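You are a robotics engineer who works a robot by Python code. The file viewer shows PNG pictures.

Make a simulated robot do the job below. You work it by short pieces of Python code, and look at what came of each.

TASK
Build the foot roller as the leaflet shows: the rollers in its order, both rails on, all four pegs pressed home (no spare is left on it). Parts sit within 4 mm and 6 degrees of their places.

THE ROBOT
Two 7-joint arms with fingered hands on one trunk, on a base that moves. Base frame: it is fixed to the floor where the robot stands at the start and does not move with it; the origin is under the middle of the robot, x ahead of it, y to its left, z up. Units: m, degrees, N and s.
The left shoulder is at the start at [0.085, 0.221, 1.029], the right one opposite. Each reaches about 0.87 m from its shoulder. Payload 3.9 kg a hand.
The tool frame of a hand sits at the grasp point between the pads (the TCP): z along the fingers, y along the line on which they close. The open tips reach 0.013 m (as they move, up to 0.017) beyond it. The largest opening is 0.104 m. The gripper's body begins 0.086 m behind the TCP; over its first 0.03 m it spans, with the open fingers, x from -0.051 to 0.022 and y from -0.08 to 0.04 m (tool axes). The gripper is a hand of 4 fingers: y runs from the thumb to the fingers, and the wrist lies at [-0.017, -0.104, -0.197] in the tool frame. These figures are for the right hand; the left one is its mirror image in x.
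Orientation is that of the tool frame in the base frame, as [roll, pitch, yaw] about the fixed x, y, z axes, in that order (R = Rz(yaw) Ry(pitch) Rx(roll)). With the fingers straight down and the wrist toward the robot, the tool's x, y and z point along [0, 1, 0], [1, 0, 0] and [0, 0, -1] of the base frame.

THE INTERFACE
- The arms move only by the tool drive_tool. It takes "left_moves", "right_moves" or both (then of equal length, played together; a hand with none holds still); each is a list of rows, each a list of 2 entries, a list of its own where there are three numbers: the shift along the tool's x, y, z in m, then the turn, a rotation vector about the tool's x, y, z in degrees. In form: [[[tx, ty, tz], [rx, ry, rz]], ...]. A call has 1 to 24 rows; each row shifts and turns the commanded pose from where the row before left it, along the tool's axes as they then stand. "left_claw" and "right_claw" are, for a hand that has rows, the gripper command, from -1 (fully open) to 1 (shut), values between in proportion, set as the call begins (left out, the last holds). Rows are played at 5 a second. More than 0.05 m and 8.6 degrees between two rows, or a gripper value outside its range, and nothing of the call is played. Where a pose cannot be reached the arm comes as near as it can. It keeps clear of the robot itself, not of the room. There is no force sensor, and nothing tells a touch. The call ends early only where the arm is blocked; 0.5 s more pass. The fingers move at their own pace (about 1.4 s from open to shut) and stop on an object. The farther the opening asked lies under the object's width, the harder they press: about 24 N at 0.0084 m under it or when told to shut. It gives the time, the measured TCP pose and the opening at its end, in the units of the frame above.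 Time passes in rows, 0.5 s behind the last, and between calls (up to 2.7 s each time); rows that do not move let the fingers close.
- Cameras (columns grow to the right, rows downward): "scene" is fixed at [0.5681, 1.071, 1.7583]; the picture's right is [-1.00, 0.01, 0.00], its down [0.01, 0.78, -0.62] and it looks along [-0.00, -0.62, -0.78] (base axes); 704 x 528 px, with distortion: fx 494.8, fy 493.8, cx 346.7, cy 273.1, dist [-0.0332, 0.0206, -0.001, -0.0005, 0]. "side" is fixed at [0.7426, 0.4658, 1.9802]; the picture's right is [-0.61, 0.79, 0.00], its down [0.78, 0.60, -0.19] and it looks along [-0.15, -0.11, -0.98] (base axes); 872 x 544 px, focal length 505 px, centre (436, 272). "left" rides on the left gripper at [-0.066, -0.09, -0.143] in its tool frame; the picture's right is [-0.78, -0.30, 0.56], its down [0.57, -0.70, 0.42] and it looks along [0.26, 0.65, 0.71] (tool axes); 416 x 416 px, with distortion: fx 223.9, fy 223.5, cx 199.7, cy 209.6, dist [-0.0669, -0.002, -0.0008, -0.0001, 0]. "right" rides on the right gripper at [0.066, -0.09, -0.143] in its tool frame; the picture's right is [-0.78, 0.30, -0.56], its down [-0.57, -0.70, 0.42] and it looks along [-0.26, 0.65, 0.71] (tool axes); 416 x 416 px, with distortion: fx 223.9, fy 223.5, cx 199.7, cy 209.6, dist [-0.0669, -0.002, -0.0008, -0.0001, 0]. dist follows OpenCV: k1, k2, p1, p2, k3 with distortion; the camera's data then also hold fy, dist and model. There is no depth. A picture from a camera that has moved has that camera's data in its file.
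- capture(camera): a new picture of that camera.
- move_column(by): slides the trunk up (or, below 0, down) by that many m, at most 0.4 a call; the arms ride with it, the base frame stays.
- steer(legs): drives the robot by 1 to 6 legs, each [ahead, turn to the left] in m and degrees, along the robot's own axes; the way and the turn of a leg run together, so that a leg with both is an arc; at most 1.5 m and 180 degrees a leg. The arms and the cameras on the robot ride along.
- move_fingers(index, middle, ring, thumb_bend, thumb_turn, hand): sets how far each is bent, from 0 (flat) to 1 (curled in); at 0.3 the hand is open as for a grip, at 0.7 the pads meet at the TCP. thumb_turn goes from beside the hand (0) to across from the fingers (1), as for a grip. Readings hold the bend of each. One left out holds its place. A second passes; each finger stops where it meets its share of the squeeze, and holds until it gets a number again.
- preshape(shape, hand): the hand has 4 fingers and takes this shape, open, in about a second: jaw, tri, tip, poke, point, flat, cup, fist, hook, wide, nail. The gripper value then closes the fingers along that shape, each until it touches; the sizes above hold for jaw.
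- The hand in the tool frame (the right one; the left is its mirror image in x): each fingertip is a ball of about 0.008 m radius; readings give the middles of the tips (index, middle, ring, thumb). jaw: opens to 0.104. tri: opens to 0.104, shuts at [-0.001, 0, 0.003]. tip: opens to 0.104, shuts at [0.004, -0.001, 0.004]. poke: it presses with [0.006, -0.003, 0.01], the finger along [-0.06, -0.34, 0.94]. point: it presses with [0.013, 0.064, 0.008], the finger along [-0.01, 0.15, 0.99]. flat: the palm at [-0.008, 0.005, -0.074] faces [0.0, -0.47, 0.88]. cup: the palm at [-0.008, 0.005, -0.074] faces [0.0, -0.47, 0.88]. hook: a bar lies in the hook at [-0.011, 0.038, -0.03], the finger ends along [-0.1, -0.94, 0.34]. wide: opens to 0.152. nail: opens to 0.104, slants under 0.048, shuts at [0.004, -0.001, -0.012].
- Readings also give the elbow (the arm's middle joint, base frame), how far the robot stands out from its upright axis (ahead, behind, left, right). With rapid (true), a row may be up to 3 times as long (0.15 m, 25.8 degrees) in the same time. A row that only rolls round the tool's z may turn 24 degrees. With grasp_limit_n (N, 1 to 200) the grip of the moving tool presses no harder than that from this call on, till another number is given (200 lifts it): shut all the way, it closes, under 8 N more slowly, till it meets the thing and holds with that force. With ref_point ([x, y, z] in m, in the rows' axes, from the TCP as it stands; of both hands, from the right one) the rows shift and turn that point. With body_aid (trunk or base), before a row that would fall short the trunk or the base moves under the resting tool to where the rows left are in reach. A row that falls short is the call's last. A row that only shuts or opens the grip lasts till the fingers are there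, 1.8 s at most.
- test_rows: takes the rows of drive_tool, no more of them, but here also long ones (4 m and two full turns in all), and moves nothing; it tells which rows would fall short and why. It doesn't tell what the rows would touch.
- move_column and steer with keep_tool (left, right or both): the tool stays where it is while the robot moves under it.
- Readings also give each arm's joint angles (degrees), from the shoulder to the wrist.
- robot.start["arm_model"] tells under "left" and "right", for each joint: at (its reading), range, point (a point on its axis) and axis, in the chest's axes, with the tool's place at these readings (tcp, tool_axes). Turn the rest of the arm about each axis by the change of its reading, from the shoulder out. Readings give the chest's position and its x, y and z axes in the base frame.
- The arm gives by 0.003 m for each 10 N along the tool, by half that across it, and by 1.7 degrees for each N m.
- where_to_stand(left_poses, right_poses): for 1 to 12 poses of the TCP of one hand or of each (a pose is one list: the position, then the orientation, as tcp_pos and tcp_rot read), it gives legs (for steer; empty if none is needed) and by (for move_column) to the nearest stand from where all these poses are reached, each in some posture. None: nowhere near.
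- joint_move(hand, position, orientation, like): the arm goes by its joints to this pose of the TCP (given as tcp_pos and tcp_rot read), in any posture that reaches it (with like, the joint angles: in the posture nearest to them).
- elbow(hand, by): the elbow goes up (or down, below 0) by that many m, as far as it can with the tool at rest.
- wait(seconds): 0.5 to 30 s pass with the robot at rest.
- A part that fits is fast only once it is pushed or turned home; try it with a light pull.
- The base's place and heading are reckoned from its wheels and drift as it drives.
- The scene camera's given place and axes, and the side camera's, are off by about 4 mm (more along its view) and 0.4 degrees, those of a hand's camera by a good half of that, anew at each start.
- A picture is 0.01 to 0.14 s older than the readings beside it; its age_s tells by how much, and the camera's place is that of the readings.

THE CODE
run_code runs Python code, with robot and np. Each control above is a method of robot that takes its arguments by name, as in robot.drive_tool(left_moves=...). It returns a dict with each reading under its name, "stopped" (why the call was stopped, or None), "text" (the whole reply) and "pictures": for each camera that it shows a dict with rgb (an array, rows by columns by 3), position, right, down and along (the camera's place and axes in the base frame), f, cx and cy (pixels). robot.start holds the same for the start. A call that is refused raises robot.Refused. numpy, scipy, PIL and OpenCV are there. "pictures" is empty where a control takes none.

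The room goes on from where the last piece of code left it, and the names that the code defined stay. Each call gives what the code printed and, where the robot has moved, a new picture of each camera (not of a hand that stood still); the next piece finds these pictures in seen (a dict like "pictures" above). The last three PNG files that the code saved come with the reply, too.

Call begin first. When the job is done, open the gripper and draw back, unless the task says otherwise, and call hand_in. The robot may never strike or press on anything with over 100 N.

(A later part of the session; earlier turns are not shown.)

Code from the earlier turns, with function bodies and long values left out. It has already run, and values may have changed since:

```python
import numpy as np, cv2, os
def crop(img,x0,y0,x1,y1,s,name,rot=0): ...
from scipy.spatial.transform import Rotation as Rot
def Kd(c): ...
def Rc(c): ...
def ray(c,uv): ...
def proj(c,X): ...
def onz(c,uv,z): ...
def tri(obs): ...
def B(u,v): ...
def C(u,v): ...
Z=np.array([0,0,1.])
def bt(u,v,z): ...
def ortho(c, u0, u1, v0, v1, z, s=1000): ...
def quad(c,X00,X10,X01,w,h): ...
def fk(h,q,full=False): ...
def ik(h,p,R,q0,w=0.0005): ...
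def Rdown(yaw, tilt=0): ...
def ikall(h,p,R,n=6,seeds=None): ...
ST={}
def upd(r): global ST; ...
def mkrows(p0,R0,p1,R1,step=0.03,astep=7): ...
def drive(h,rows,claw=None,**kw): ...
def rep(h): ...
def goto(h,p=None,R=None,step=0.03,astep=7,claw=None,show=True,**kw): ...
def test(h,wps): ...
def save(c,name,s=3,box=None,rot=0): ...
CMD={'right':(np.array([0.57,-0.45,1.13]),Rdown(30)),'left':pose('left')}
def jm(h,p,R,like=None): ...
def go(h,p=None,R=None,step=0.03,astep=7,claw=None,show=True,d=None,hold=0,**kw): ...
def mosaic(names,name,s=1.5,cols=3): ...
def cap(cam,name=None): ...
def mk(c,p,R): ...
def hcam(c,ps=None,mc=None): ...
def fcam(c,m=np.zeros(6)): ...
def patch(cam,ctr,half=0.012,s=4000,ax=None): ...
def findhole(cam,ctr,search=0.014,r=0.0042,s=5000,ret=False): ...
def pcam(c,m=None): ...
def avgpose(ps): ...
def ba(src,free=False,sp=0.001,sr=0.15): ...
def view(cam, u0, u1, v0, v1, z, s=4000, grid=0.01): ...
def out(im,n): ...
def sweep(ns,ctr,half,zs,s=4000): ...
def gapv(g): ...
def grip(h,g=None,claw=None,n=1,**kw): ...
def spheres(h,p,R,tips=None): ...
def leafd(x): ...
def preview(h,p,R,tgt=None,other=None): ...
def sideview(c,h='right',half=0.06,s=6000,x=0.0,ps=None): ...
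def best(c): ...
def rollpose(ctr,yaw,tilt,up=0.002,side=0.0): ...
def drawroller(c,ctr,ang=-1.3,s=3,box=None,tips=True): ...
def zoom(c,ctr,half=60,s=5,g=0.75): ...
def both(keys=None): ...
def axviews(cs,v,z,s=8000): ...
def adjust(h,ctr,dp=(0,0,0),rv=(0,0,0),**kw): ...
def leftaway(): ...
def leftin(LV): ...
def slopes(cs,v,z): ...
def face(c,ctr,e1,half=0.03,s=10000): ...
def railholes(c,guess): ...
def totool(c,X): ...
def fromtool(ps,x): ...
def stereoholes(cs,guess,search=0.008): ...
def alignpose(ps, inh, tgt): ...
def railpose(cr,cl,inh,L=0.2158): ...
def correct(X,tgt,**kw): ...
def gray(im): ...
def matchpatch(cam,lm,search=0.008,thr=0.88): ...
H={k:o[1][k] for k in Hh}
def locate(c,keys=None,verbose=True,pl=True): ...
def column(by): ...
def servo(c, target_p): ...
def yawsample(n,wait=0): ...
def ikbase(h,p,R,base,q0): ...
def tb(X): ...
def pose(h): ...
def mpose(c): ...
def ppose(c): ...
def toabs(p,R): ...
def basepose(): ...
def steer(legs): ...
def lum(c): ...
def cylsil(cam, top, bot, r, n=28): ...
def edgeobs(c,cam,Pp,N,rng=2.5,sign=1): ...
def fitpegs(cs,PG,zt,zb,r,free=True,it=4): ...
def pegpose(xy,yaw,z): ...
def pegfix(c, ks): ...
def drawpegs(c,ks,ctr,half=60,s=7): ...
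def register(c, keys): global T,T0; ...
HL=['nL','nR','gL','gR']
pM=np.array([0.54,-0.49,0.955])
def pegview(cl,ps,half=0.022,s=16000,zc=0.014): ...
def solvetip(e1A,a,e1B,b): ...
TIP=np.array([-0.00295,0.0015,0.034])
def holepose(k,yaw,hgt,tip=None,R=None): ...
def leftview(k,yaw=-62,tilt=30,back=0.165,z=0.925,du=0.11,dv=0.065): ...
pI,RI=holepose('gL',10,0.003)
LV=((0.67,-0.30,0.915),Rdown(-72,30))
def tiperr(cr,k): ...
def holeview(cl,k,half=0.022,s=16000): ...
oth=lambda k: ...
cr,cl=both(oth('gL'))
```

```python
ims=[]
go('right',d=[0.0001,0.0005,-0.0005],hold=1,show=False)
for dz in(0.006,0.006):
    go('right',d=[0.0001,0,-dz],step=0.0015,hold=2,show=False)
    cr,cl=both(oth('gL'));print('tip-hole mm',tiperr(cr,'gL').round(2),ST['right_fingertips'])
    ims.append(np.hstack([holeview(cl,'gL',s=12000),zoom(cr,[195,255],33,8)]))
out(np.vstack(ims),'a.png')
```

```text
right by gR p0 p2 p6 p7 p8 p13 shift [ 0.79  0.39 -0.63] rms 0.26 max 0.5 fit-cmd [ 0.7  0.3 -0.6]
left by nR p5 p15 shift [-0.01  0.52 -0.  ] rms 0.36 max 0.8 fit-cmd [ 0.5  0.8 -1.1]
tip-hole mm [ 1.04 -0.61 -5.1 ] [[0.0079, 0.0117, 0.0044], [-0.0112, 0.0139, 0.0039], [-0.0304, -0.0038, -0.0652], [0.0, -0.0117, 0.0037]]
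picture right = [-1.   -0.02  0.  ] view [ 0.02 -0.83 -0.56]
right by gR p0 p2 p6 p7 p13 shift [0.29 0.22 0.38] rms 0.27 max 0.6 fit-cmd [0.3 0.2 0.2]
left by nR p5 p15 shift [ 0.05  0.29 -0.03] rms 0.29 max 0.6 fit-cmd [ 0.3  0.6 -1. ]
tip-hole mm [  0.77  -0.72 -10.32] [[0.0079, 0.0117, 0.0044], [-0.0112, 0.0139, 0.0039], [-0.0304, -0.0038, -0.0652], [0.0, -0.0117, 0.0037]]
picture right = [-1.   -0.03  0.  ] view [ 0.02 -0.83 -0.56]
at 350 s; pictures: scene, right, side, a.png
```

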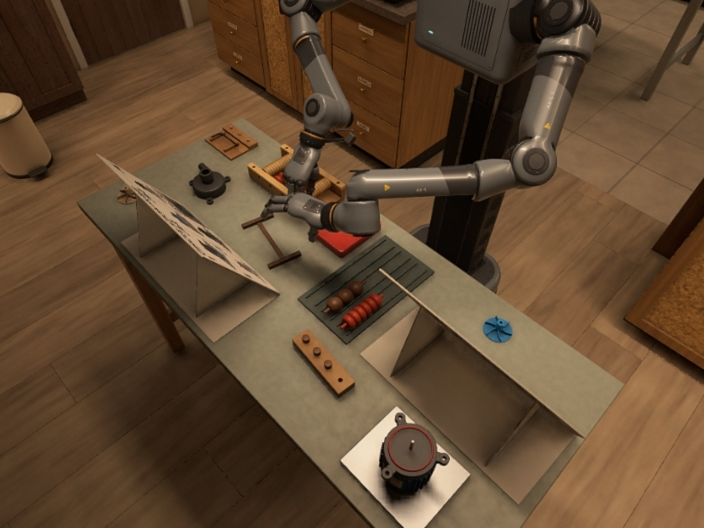

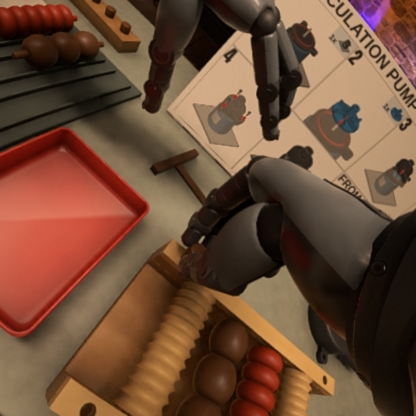

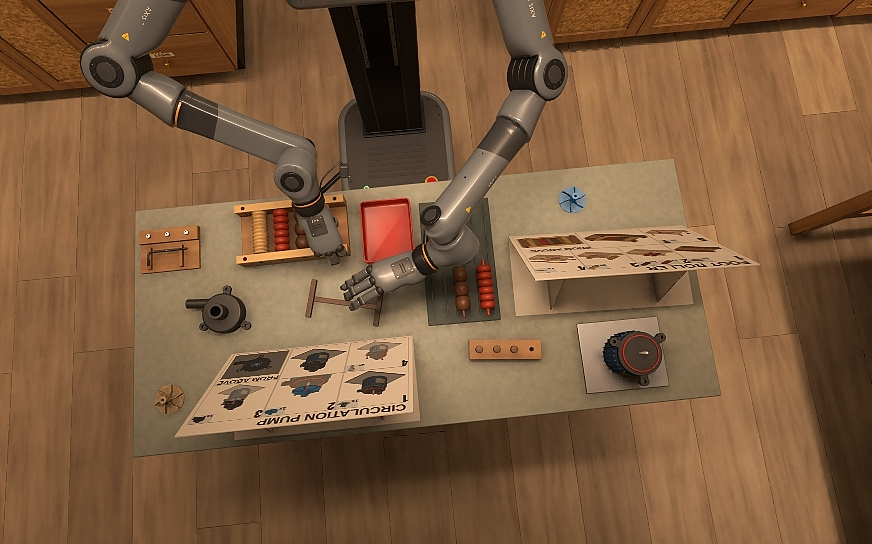

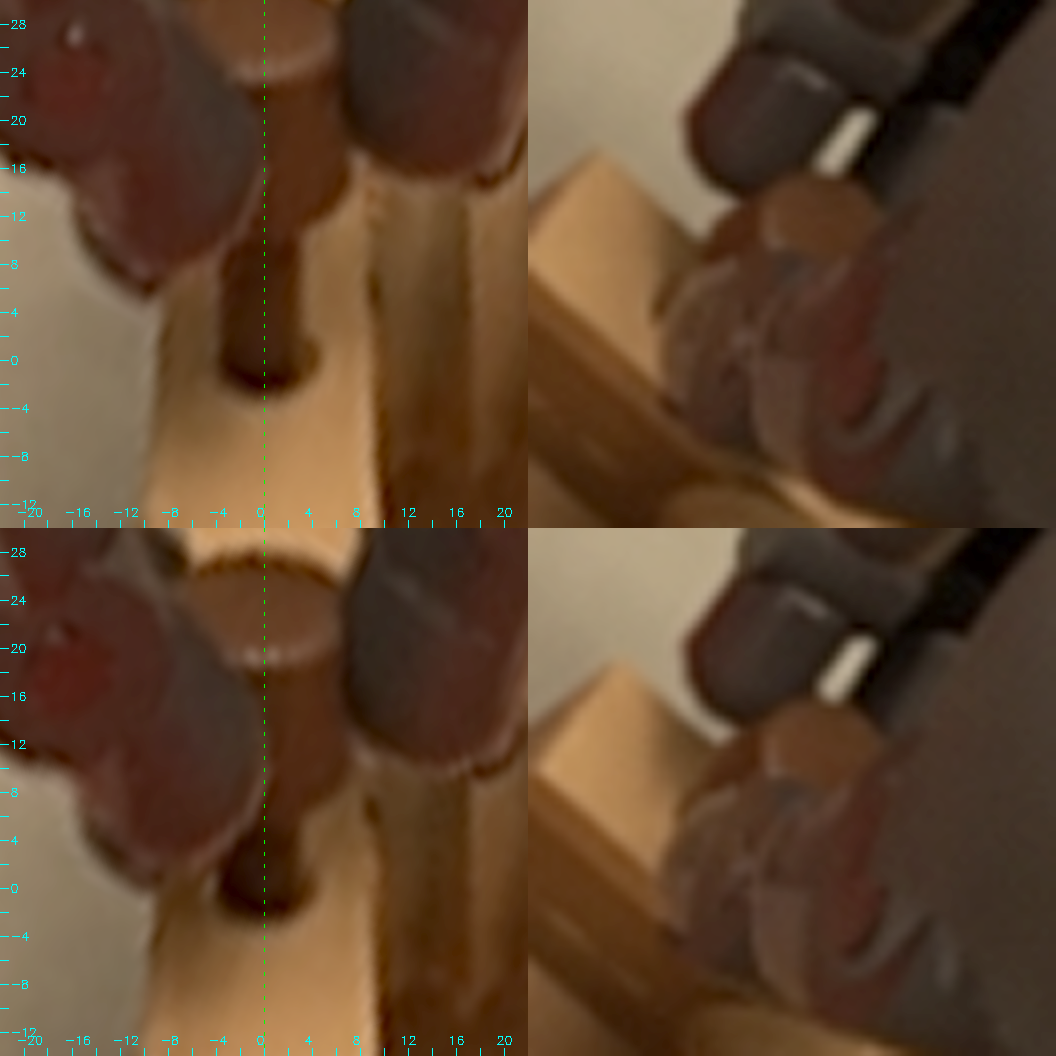

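```python
ims=[]
for dz in(0.003,0.003):
    go('right',d=[0,0,-dz],step=0.001,hold=2,show=False)
    cr,cl=both(oth('gL'));print('tip-hole mm',tiperr(cr,'gL').round(2),ST['right_fingertips'])
    ims.append(np.hstack([holeview(cl,'gL',s=12000),zoom(cr,[195,255],33,8)]))
out(np.vstack(ims),'a.png')
```

```text
right by gR p0 p2 p4 p6 p7 p13 shift [ 0.96 -0.    0.36] rms 0.71 max 2.3 fit-cmd [0.5 0.1 0.9]
left by nR p5 p15 shift [ 0.07  0.33 -0.05] rms 0.28 max 0.6 fit-cmd [ 0.3  0.7 -1. ]
tip-hole mm [  0.93  -0.75 -12.56] [[0.0079, 0.0117, 0.0044], [-0.0112, 0.0139, 0.0039], [-0.0304, -0.0038, -0.0652], [0.0, -0.0117, 0.0037]]
picture right = [-1.   -0.03  0.  ] view [ 0.02 -0.83 -0.56]
right by gR p0 p2 p4 p6 p7 p13 shift [0.5  0.7  0.63] rms 0.67 max 2.1 fit-cmd [0.1 0.4 2.8]
left by nR p5 p15 shift [0.02 0.02 0.07] rms 0.25 max 0.5 fit-cmd [ 0.1  0.6 -0.8]
tip-hole mm [  0.71  -0.48 -13.72] [[0.0073, 0.0103, 0.0032], [-0.0115, 0.0133, 0.0029], [-0.0304, -0.0038, -0.0652], [0.0, -0.0117, 0.0037]]
picture right = [-1.   -0.03  0.  ] view [ 0.02 -0.83 -0.56]
at 352 s; pictures: scene, right, side, a.png
```

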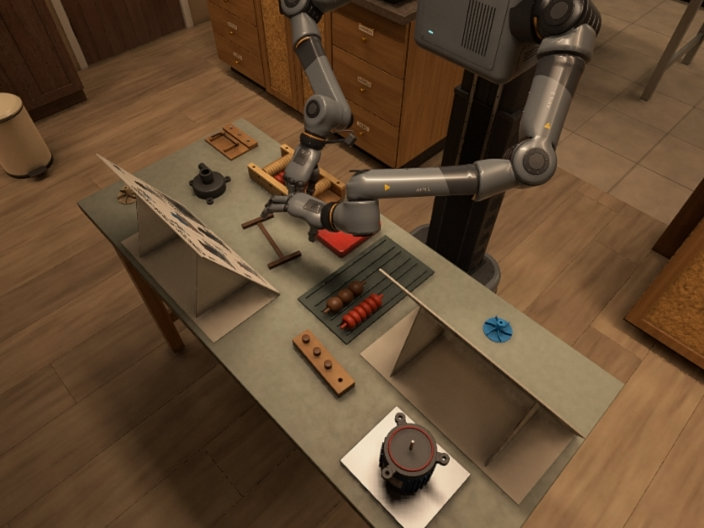

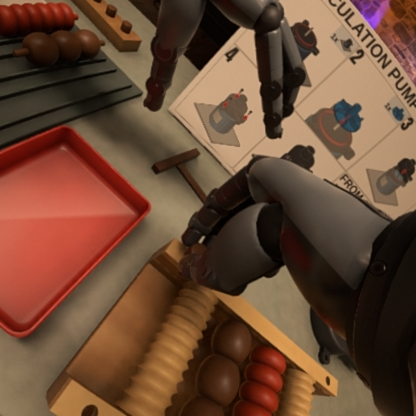

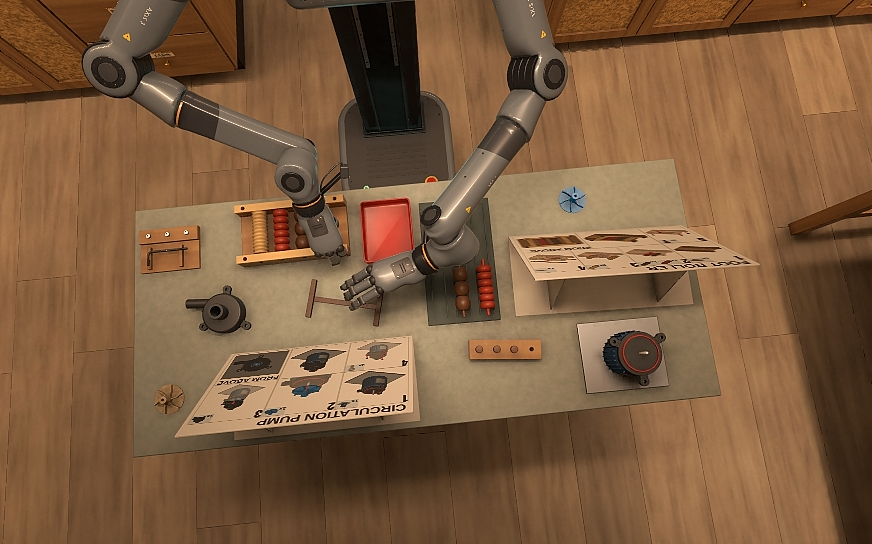

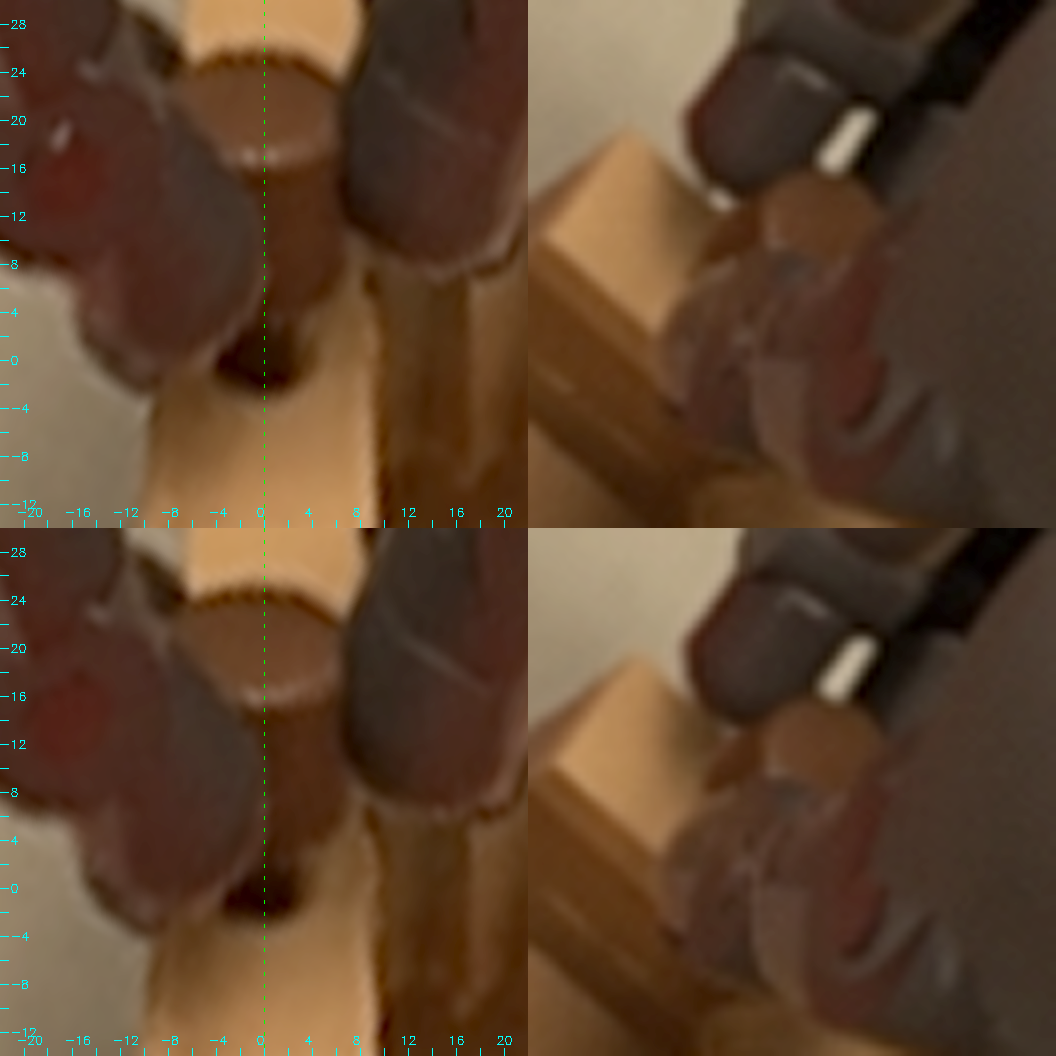

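```python
rep('right')
go('right',d=[0,0,0.003],hold=1,show=False)
grip('right',0.030)
go('right',d=[0,0,0.02],step=0.005,show=False)
go('right',d=[0,0,0.025],step=0.012,hold=1,show=False)
cl=locate(cap('left'),oth('gL'));a=holeview(cl,'gL',s=12000)
r=upd(robot.preshape(shape='poke',hand='right'));print(ST['right_fingertips'],ST['right_bend'],ST['right_finger_gap'])
PK=np.array([0.006,-0.003,0.01]);FD=np.array([-0.06,-0.34,0.94]);FD/=np.linalg.norm(FD)
def pokeR(yaw,frac=1.0):
    ax=np.cross(FD,[0,0,1.]);return Rdown(yaw)@Rot.from_rotvec(ax/np.linalg.norm(ax)*np.arcsin(np.linalg.norm(ax))*frac).as_matrix()
RK=pokeR(15);print(RK@FD)
pK=H['gL']+[0.0003,-0.0002,0.0205]-RK@PK
preview('right',pK,RK);preview('right',pK+[0,0,0.03],RK);test('right',[(pK+[0,0,0.03],RK),(pK-[0,0,0.025],RK)])
out(a,'a.png')
```

```text
right p [ 0.5645 -0.3738  0.8717] yaw 10.3 z [ 0.0048  0.0027 -1.    ] gap 0.0086 q [ 36.  57. -77. 113.  11. -54.  78.] el [ 0.2756 -0.6828  1.1721] t 352.1
gap 0.0302 tips [[8.8, 22.8, 3.9], [-10.9, 23.3, 4.3], [-30.6, -6.6, -54.8], [0.0, -23.3, 3.2]] bend [0.59, 0.59, 0.96, 0.59, 1.0]
left by nR gR p5 p15 shift [ 0.21  0.59 -0.06] rms 0.40 max 0.7 fit-cmd [ 0.7  0.7 -1. ]
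picture right = [-1.   -0.02  0.  ] view [ 0.02 -0.83 -0.56]
[[0.0052, -0.0058, 0.0007], [-0.0109, -0.003, -0.0406], [-0.0293, -0.0074, -0.0485], [0.0178, 0.0031, -0.0321]] [0.73, 0.9, 0.92, 1.0, 0.85] 0.0001
[ 0. -0. -1.]
cam [ 0.42  -0.361  0.991] lowest 0.869 leaf 0.212 otherhand 0.072
cam [ 0.42  -0.361  1.021] lowest 0.899 leaf 0.224 otherhand 0.071
every row is in reach
right fingertips at the last pose, as now bent (base frame): [[0.667, 0.115, 0.854], [0.678, 0.095, 0.892], [0.691, 0.079, 0.898], [0.657, 0.117, 0.89]]
at 358 s; pictures: scene, right, side, a.png
```

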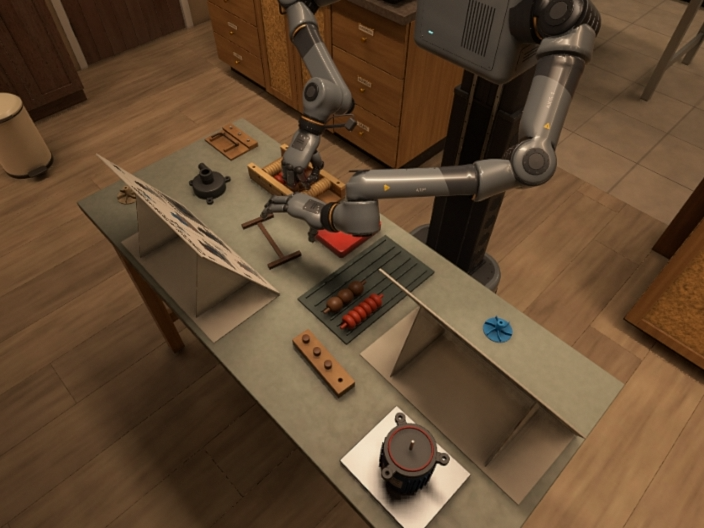

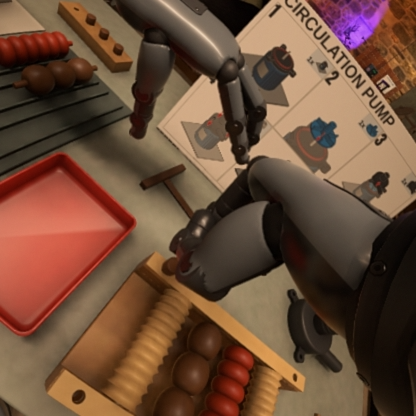

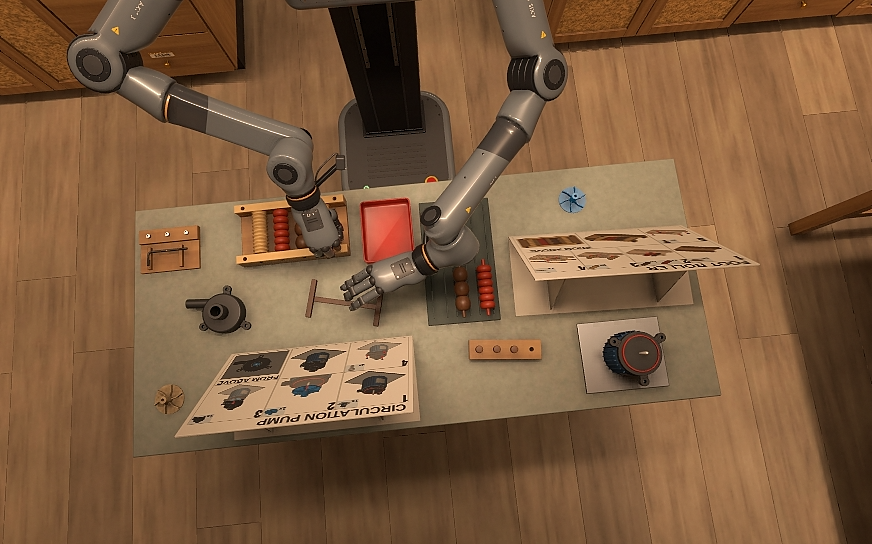

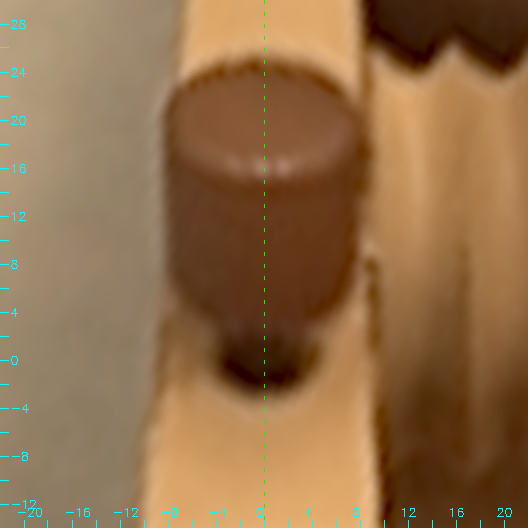

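```python
PK=np.array([0.0052,-0.0048,0.001])+FD*0.009
pK=H['gL']+[0.0003,-0.0002,0.0205]-RK@PK
go('right',pK+[0,0,0.025],RK,step=0.01,astep=4,show=False)
go('right',pK+[0,0,0.004],RK,step=0.007,hold=2)
cr,cl=both(oth('gL'));print((fromtool(cr['fit'],PK)-H['gL'])*1000,ST['right_fingertips'][0])
def holeview(cl,k,half=0.026,s=12000,zc=0.016):
    cam=hcam(cl);ctr=H[k]+[0,0,zc];w=ctr-cam['position'];e2=-Z;e1=np.cross(e2,w);e1/=np.linalg.norm(e1)
    im=patch(cam,ctr,half,s,ax=(e1,e2))[0];im=np.clip(255*(im/255.)**0.7,0,255).astype(np.uint8);n=im.shape[0]
    for k_ in range(-12,13):
        x=int(round((n-1)/2+k_*0.002*s));cv2.line(im,(x,n-8),(x,n),(0,255,255),1);cv2.line(im,(0,x),(8,x),(0,255,255),1)
        if k_%2==0: cv2.putText(im,'%d'%(k_*2),(x-8,n-12),0,0.4,(0,255,255),1);cv2.putText(im,'%d'%round(zc*1000-k_*2),(10,x+4),0,0.4,(0,255,255),1)
    for y in range(0,n,12): im[y:y+4,n//2]=(0,255,0)
    cv2.putText(im,'right=(%.2f,%.2f) el=%.0f'%(e1[0],e1[1],np.degrees(np.arcsin(-w[2]/np.linalg.norm(w)))),(50,16),0,0.5,(0,255,255),1);return im
out(np.hstack([holeview(cl,'gL'),holeview(cr,'gL')]),'a.png')
```

```text
right p [ 0.5713 -0.3786  0.8859] yaw 14.5 z [ 0.3093  0.1453 -0.9398] gap 0.0001 q [ 20.  60. -68. 110. -24. -36.  93.] el [ 0.2143 -0.7017  1.1505] t 361.3
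   err mm [-1.6  0.  -0.6] deg [-0.08  0.17  0.17]
right by p0 p2 p6 p7 p8 p13 shift [ 0.71 -0.21 -0.8 ] rms 0.54 max 1.2 fit-cmd [-0.2 -0.1 -1.4]
left by p5 p15 shift [ 0.26  0.27 -0.27] rms 0.25 max 0.5 fit-cmd [ 0.8  0.4 -1.2]
[ 0.0874 -0.3395 23.0907] [0.0059, -0.0109, -0.002]
at 361 s; pictures: scene, right, side, a.png
```

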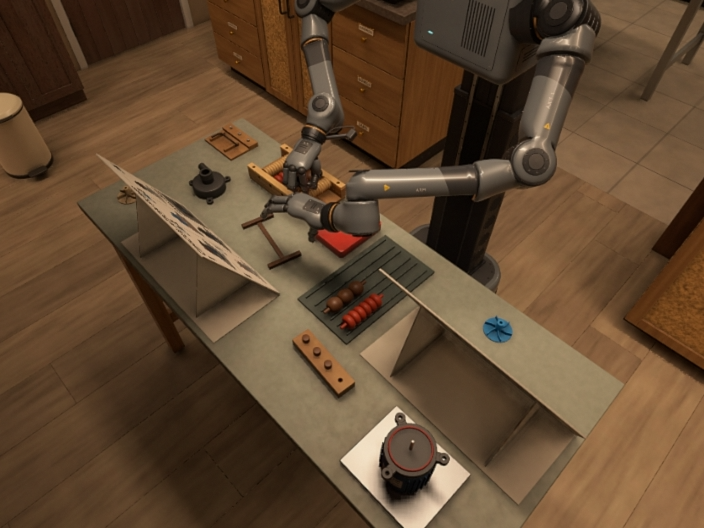

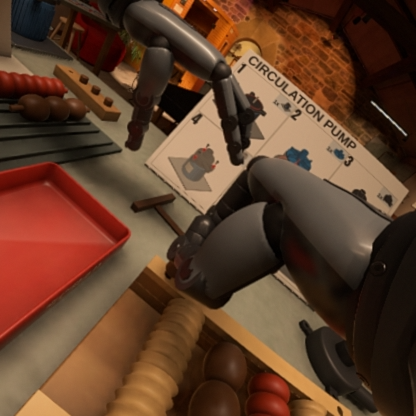

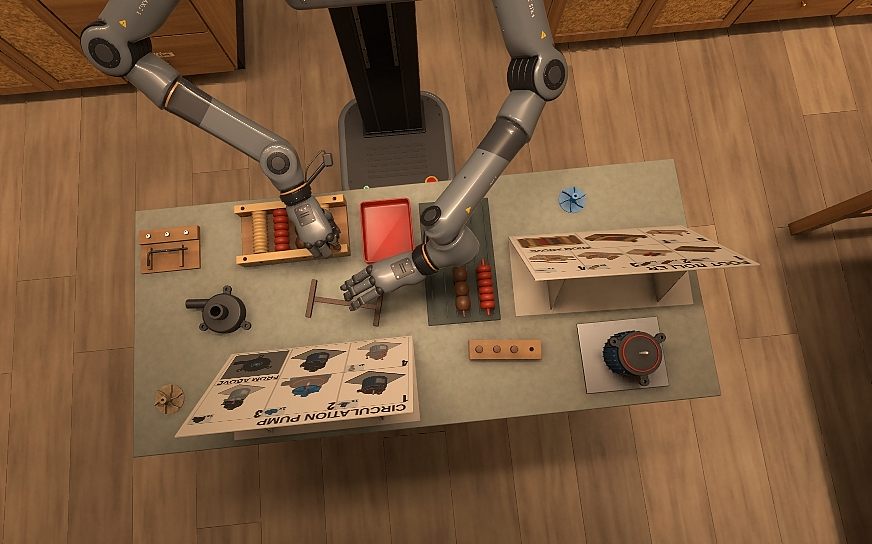

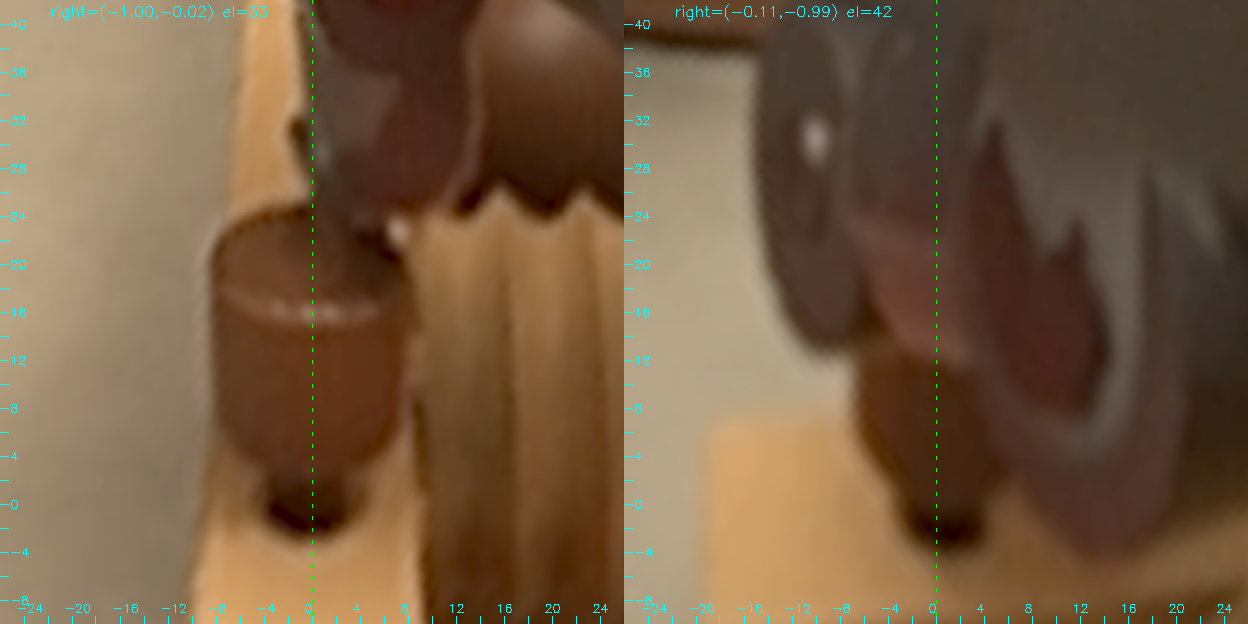

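```python
def pokept(): return np.array(ST['right_fingertips'][0])+np.array([0,0.0012,0])+FD*0.009
PK=pokept();pK=H['gL']+[0.0003,-0.0002,0.0205]-RK@PK
go('right',pK+[0,0,0.004],RK,step=0.007,hold=2)
cr,cl=both(oth('gL'));print((fromtool(cr['fit'],PK)-H['gL'])*1000,ST['right_fingertips'][0])
out(np.hstack([holeview(cl,'gL'),holeview(cr,'gL')]),'a.png')
```

```text
right p [ 0.5785 -0.379   0.8851] yaw 14.5 z [ 0.3093  0.1453 -0.9398] gap 0.0001 q [ 21.  59. -68. 109. -24. -35.  93.] el [ 0.2189 -0.6983  1.1503] t 362.4
   err mm [ 0.  -1.3 -0.2] deg [-0.08  0.17  0.17]
right by p0 p2 p7 p8 p13 shift [ 0.3   0.11 -0.77] rms 0.23 max 0.4 fit-cmd [ 0.3 -0.8 -0.9]
left by p5 p15 shift [ 0.23  0.24 -0.27] rms 0.27 max 0.5 fit-cmd [ 0.8  0.3 -1.2]
[ 0.5729 -1.0033 23.6398] [0.0059, -0.0109, -0.002]
at 362 s; pictures: scene, right, side, a.png
```

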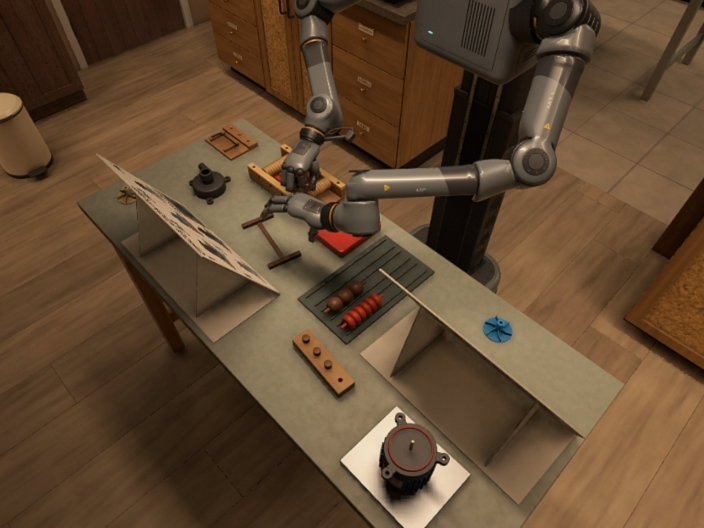

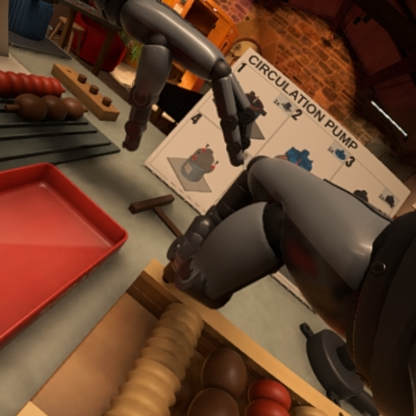

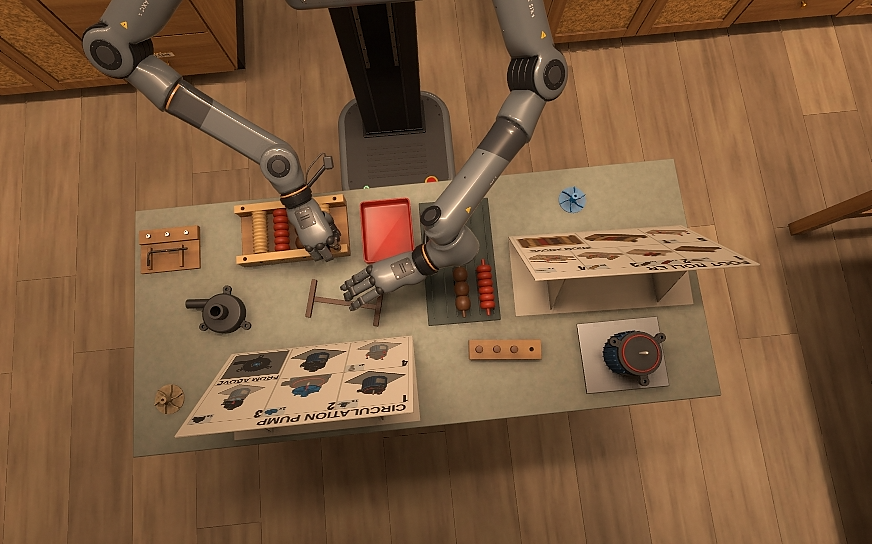

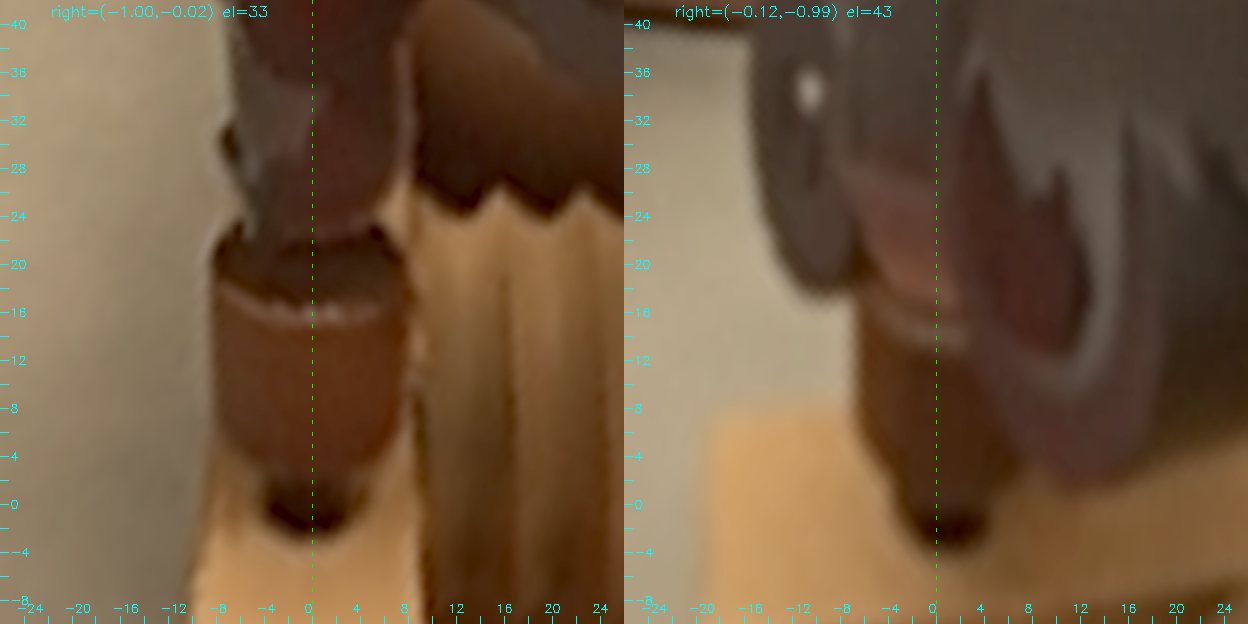

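```python
import inspect
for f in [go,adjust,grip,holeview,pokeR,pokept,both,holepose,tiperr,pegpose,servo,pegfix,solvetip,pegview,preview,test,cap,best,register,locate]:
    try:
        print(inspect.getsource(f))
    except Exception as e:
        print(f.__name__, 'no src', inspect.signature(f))
print(CMD, pK, PK, HL)
```

```text
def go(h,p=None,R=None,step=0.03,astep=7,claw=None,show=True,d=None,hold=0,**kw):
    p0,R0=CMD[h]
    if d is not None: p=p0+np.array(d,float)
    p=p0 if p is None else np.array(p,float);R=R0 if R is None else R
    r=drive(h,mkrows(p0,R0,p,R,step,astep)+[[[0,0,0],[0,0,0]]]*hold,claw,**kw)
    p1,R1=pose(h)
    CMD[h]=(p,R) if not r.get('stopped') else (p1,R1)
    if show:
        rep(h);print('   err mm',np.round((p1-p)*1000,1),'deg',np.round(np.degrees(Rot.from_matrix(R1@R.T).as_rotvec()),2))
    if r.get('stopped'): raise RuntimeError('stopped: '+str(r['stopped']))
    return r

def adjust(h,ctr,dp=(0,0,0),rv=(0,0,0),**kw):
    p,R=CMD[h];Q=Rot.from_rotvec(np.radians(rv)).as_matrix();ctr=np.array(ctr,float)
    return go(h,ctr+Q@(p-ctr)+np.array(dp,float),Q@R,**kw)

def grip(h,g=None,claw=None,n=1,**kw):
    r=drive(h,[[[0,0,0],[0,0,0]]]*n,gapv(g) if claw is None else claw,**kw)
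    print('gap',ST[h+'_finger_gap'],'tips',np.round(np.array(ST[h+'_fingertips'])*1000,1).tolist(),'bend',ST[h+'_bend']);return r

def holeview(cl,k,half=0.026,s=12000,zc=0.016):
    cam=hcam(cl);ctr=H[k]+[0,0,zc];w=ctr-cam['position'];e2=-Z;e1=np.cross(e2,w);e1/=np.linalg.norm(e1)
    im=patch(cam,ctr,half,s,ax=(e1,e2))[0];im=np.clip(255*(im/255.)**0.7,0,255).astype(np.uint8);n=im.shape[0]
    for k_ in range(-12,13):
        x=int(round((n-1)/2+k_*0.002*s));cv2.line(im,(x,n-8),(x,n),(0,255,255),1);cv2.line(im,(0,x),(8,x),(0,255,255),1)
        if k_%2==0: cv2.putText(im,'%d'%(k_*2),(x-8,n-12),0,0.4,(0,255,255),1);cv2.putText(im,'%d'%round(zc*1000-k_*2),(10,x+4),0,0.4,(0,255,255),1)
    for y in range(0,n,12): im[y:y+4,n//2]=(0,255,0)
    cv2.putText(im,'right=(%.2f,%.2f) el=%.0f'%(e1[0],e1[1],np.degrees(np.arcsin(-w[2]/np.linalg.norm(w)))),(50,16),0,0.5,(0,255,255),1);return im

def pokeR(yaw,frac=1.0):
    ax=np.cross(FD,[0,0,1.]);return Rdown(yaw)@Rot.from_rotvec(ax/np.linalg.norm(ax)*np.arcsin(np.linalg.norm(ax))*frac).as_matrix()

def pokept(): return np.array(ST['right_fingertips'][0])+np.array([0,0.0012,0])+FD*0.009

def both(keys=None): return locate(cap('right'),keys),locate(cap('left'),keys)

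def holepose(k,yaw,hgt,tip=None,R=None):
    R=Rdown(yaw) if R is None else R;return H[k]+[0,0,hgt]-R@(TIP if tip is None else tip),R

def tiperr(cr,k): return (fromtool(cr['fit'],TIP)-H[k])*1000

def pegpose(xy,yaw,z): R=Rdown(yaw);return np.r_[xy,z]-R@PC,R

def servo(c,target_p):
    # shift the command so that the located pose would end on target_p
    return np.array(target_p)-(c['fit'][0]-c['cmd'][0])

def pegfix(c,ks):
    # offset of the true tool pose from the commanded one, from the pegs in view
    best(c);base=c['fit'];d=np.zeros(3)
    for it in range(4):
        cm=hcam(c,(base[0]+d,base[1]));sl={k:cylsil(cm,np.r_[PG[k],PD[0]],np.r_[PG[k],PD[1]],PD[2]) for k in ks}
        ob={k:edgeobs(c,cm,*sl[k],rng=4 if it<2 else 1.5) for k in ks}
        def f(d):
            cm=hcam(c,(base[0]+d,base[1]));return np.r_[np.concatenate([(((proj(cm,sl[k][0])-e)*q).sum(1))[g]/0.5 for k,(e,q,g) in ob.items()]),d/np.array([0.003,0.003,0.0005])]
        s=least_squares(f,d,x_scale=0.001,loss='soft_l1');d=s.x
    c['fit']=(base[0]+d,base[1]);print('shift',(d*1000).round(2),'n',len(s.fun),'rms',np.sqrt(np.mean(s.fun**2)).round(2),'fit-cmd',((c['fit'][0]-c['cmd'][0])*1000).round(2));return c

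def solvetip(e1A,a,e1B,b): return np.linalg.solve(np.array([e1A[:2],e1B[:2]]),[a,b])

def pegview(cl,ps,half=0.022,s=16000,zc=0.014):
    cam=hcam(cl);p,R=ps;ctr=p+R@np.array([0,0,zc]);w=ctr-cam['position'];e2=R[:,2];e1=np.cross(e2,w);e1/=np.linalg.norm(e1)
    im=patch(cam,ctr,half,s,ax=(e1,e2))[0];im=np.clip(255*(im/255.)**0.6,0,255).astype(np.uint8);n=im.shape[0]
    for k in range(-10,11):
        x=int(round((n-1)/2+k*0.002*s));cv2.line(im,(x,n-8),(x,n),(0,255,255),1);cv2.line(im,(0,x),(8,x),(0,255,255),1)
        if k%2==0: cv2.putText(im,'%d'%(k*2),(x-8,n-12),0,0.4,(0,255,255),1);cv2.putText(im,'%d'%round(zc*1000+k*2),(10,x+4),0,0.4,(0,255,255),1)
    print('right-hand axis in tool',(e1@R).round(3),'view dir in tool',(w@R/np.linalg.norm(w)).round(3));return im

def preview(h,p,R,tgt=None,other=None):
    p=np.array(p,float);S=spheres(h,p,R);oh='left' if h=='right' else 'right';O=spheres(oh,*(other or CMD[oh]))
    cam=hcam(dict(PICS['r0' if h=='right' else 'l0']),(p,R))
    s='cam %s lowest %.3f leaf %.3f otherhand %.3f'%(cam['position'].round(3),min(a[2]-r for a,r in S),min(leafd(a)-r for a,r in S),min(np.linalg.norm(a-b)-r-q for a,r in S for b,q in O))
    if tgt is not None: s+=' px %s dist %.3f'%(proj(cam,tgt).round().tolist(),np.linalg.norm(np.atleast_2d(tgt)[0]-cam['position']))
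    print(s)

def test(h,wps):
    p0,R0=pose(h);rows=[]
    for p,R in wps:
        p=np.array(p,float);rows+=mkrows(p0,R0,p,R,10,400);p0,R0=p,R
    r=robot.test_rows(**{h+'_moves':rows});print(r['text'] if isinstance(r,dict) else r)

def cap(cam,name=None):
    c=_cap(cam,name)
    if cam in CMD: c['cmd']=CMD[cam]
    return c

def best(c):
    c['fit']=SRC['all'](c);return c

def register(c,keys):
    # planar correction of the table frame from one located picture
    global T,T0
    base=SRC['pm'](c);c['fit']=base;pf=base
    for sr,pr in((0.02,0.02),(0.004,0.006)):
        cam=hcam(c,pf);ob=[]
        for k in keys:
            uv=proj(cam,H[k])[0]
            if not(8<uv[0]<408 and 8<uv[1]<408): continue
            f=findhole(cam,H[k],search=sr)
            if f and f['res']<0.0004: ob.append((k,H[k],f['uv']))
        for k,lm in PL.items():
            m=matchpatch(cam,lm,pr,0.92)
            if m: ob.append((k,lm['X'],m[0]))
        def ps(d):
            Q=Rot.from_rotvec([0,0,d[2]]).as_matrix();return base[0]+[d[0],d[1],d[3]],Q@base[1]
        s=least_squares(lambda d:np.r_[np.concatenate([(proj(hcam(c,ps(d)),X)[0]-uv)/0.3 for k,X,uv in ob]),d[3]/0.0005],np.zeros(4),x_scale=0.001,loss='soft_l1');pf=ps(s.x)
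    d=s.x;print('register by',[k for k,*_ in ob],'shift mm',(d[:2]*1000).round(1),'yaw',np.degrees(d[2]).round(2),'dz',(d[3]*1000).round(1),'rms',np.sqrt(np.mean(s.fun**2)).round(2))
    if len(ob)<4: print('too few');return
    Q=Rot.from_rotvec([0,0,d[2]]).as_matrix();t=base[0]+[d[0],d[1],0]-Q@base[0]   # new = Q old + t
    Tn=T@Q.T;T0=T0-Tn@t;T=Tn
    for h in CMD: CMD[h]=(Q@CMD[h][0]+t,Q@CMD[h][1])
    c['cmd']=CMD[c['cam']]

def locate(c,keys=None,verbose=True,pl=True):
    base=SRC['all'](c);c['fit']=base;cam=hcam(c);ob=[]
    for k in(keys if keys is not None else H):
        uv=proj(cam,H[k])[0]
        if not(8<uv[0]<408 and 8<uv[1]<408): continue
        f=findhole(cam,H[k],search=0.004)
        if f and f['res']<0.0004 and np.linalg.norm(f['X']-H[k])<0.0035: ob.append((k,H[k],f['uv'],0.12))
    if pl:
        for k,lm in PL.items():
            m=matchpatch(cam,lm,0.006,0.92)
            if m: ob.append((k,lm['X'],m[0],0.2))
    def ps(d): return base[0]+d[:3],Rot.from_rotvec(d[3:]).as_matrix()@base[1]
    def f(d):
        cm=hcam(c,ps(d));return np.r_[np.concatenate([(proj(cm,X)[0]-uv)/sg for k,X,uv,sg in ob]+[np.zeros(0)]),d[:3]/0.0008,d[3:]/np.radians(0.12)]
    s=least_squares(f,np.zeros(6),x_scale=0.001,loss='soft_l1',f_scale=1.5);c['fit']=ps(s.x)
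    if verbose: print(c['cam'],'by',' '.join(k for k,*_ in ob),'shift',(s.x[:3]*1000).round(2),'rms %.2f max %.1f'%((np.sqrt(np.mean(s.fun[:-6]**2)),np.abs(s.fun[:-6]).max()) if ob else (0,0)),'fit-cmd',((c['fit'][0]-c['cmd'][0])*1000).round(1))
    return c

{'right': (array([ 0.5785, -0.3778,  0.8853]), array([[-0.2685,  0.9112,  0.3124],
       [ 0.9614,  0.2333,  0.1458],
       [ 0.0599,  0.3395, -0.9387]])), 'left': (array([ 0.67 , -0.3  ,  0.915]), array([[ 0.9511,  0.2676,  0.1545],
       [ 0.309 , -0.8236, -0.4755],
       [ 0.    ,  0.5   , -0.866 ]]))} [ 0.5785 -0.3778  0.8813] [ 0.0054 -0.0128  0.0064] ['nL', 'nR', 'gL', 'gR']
at 362 s; pictures: none, as the robot has not moved
```

```python
HL=['nL','nR','gR']
cr,cl=both(HL)
print(pokept(),PK, ST['right_bend'])
print('poke pt rel hole', (fromtool(cr['fit'],pokept())-H['gL'])*1000)
im0=holeview(cl,'gL')
go('right',pK+[0,0,-0.003],step=0.002,hold=1)
cr,cl=both(HL)
print('poke pt rel hole', (fromtool(cr['fit'],pokept())-H['gL'])*1000, ST['right_bend'])
im1=holeview(cl,'gL')
out(np.hstack([im0,im1]),'a')
```

```text
right by p0 p2 p7 p8 p13 shift [ 0.31  0.1  -0.77] rms 0.23 max 0.4 fit-cmd [ 0.3 -0.8 -0.9]
left by p5 p15 shift [ 0.23  0.24 -0.27] rms 0.27 max 0.5 fit-cmd [ 0.8  0.3 -1.2]
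[ 0.0054 -0.0128  0.0064] [ 0.0054 -0.0128  0.0064] [0.74, 0.93, 0.95, 1.0, 0.86]
poke pt rel hole [ 0.582  -1.0072 23.6425]
right p [ 0.5797 -0.3786  0.8816] yaw 14.6 z [ 0.3122  0.1467 -0.9386] gap 0.0001 q [ 20.  58. -67. 108. -25. -35.  93.] el [ 0.2193 -0.6966  1.1463] t 363.9
   err mm [ 1.2 -0.9  3.3] deg [-0.03 -0.02  0.26]
right by p0 p2 p6 p7 p8 shift [0.32 0.03 0.58] rms 0.48 max 1.0 fit-cmd [ 0.9 -0.3  2.6]
left by nR p5 p15 shift [-0.03  0.17 -0.07] rms 0.34 max 0.7 fit-cmd [-0.2  0.1 -0.9]
poke pt rel hole [ 3.1376 -0.4299 19.633 ] [0.74, 0.93, 0.95, 1.0, 0.86]
Traceback (most recent call last):
  File "code92", line 10, in <module>
    out(np.hstack([im0,im1]),'a')
    ~~~^^^^^^^^^^^^^^^^^^^^^^^^^^
  File "code18", line 19, in out
    def out(im,n): Image.fromarray(im).save(n)
                   ~~~~~~~~~~~~~~~~~~~~~~~~^^^
ValueError: unknown file extension:
at 364 s; pictures: scene, right, side
```

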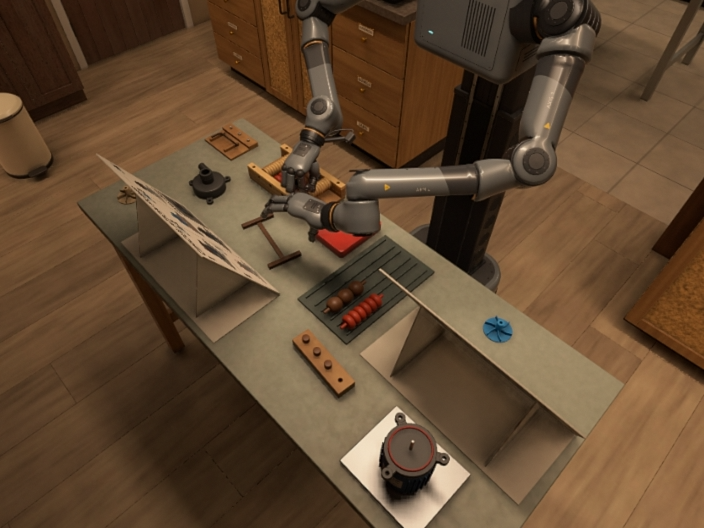

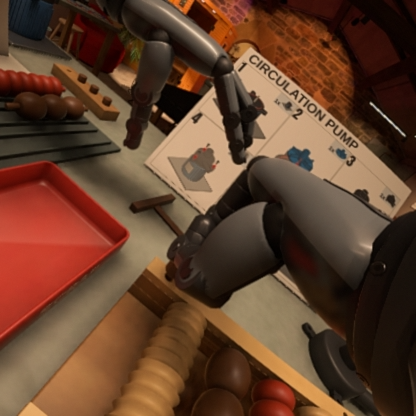

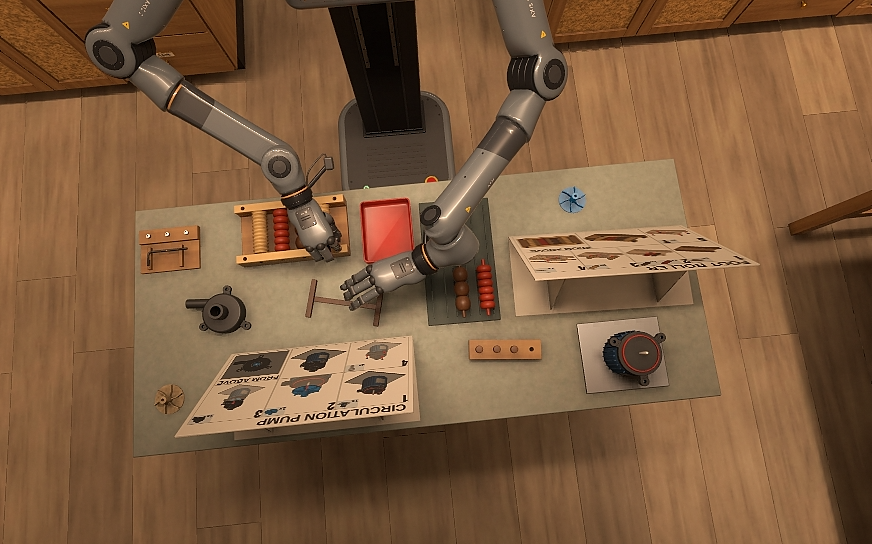

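```python
out(np.hstack([im0,im1]),'a.png')
```

```text
at 364 s; pictures: a.png
```

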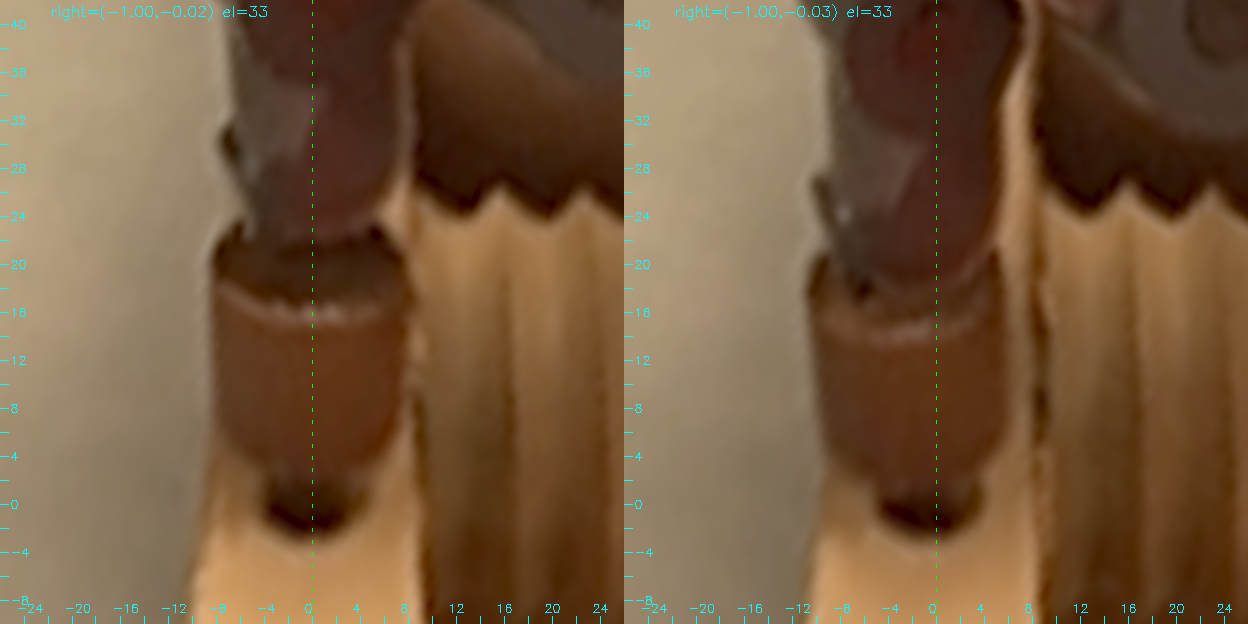

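```python
print(pokept(),ST['right_fingertips'])
def pstep(k,d):
    go('right',d=d,step=0.002,hold=1)
    cr,cl=both(HL)
    print('poke pt rel hole', ((fromtool(cr['fit'],pokept())-H[k])*1000).round(1),'pk',(pokept()*1000).round(1), ST['right_bend'])
    return holeview(cl,k),cr,cl
im0,cr,cl=pstep('gL',(-0.0028,0,0))
im1,cr,cl=pstep('gL',(-0.0005,0,-0.003))
out(np.hstack([im0,im1]),'a.png')
```

```text
[ 0.0049 -0.0112  0.0074] [[0.0054, -0.0093, -0.001], [-0.0116, -0.0045, -0.0452], [-0.03, -0.0071, -0.054], [0.0178, -0.0024, -0.0347]]
right p [ 0.5755 -0.3787  0.8802] yaw 14.6 z [ 0.3122  0.1467 -0.9386] gap 0.0001 q [ 20.  59. -67. 108. -26. -35.  94.] el [ 0.2164 -0.6973  1.1428] t 365.0
   err mm [-0.2 -0.9  1.9] deg [-0.03 -0.02  0.26]
right by p0 p2 p6 p7 p8 shift [ 0.79 -0.58  1.52] rms 0.43 max 0.8 fit-cmd [ 0.3 -0.8  2.8]
left by p5 p15 shift [ 0.04 -0.   -0.12] rms 0.34 max 0.5 fit-cmd [-0.1 -0.1 -0.9]
poke pt rel hole [ 9.7  3.5 19.6] pk [ 6.5 -1.1 11.4] [0.71, 0.93, 0.95, 1.0, 0.86]
right p [ 0.5753 -0.3778  0.8751] yaw 14.6 z [ 0.3106  0.1463 -0.9392] gap 0.0001 q [ 20.  58. -67. 108. -26. -35.  94.] el [ 0.2143 -0.6953  1.1463] t 366.1
   err mm [ 0.2 -0.1 -0.2] deg [-0.06  0.07  0.26]
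right by p0 p2 p6 p7 p8 p9 shift [ 0.79 -0.18  0.23] rms 0.22 max 0.3 fit-cmd [ 1.3 -0.1  0. ]
left by nR p5 p15 shift [ 0.32  0.42 -0.31] rms 0.29 max 0.7 fit-cmd [ 0.5  1.  -1. ]
poke pt rel hole [13.6  5.1 14.3] pk [ 6.4  2.4 12.2] [0.69, 0.93, 0.95, 1.0, 1.0]
at 366 s; pictures: scene, right, side, a.png
```

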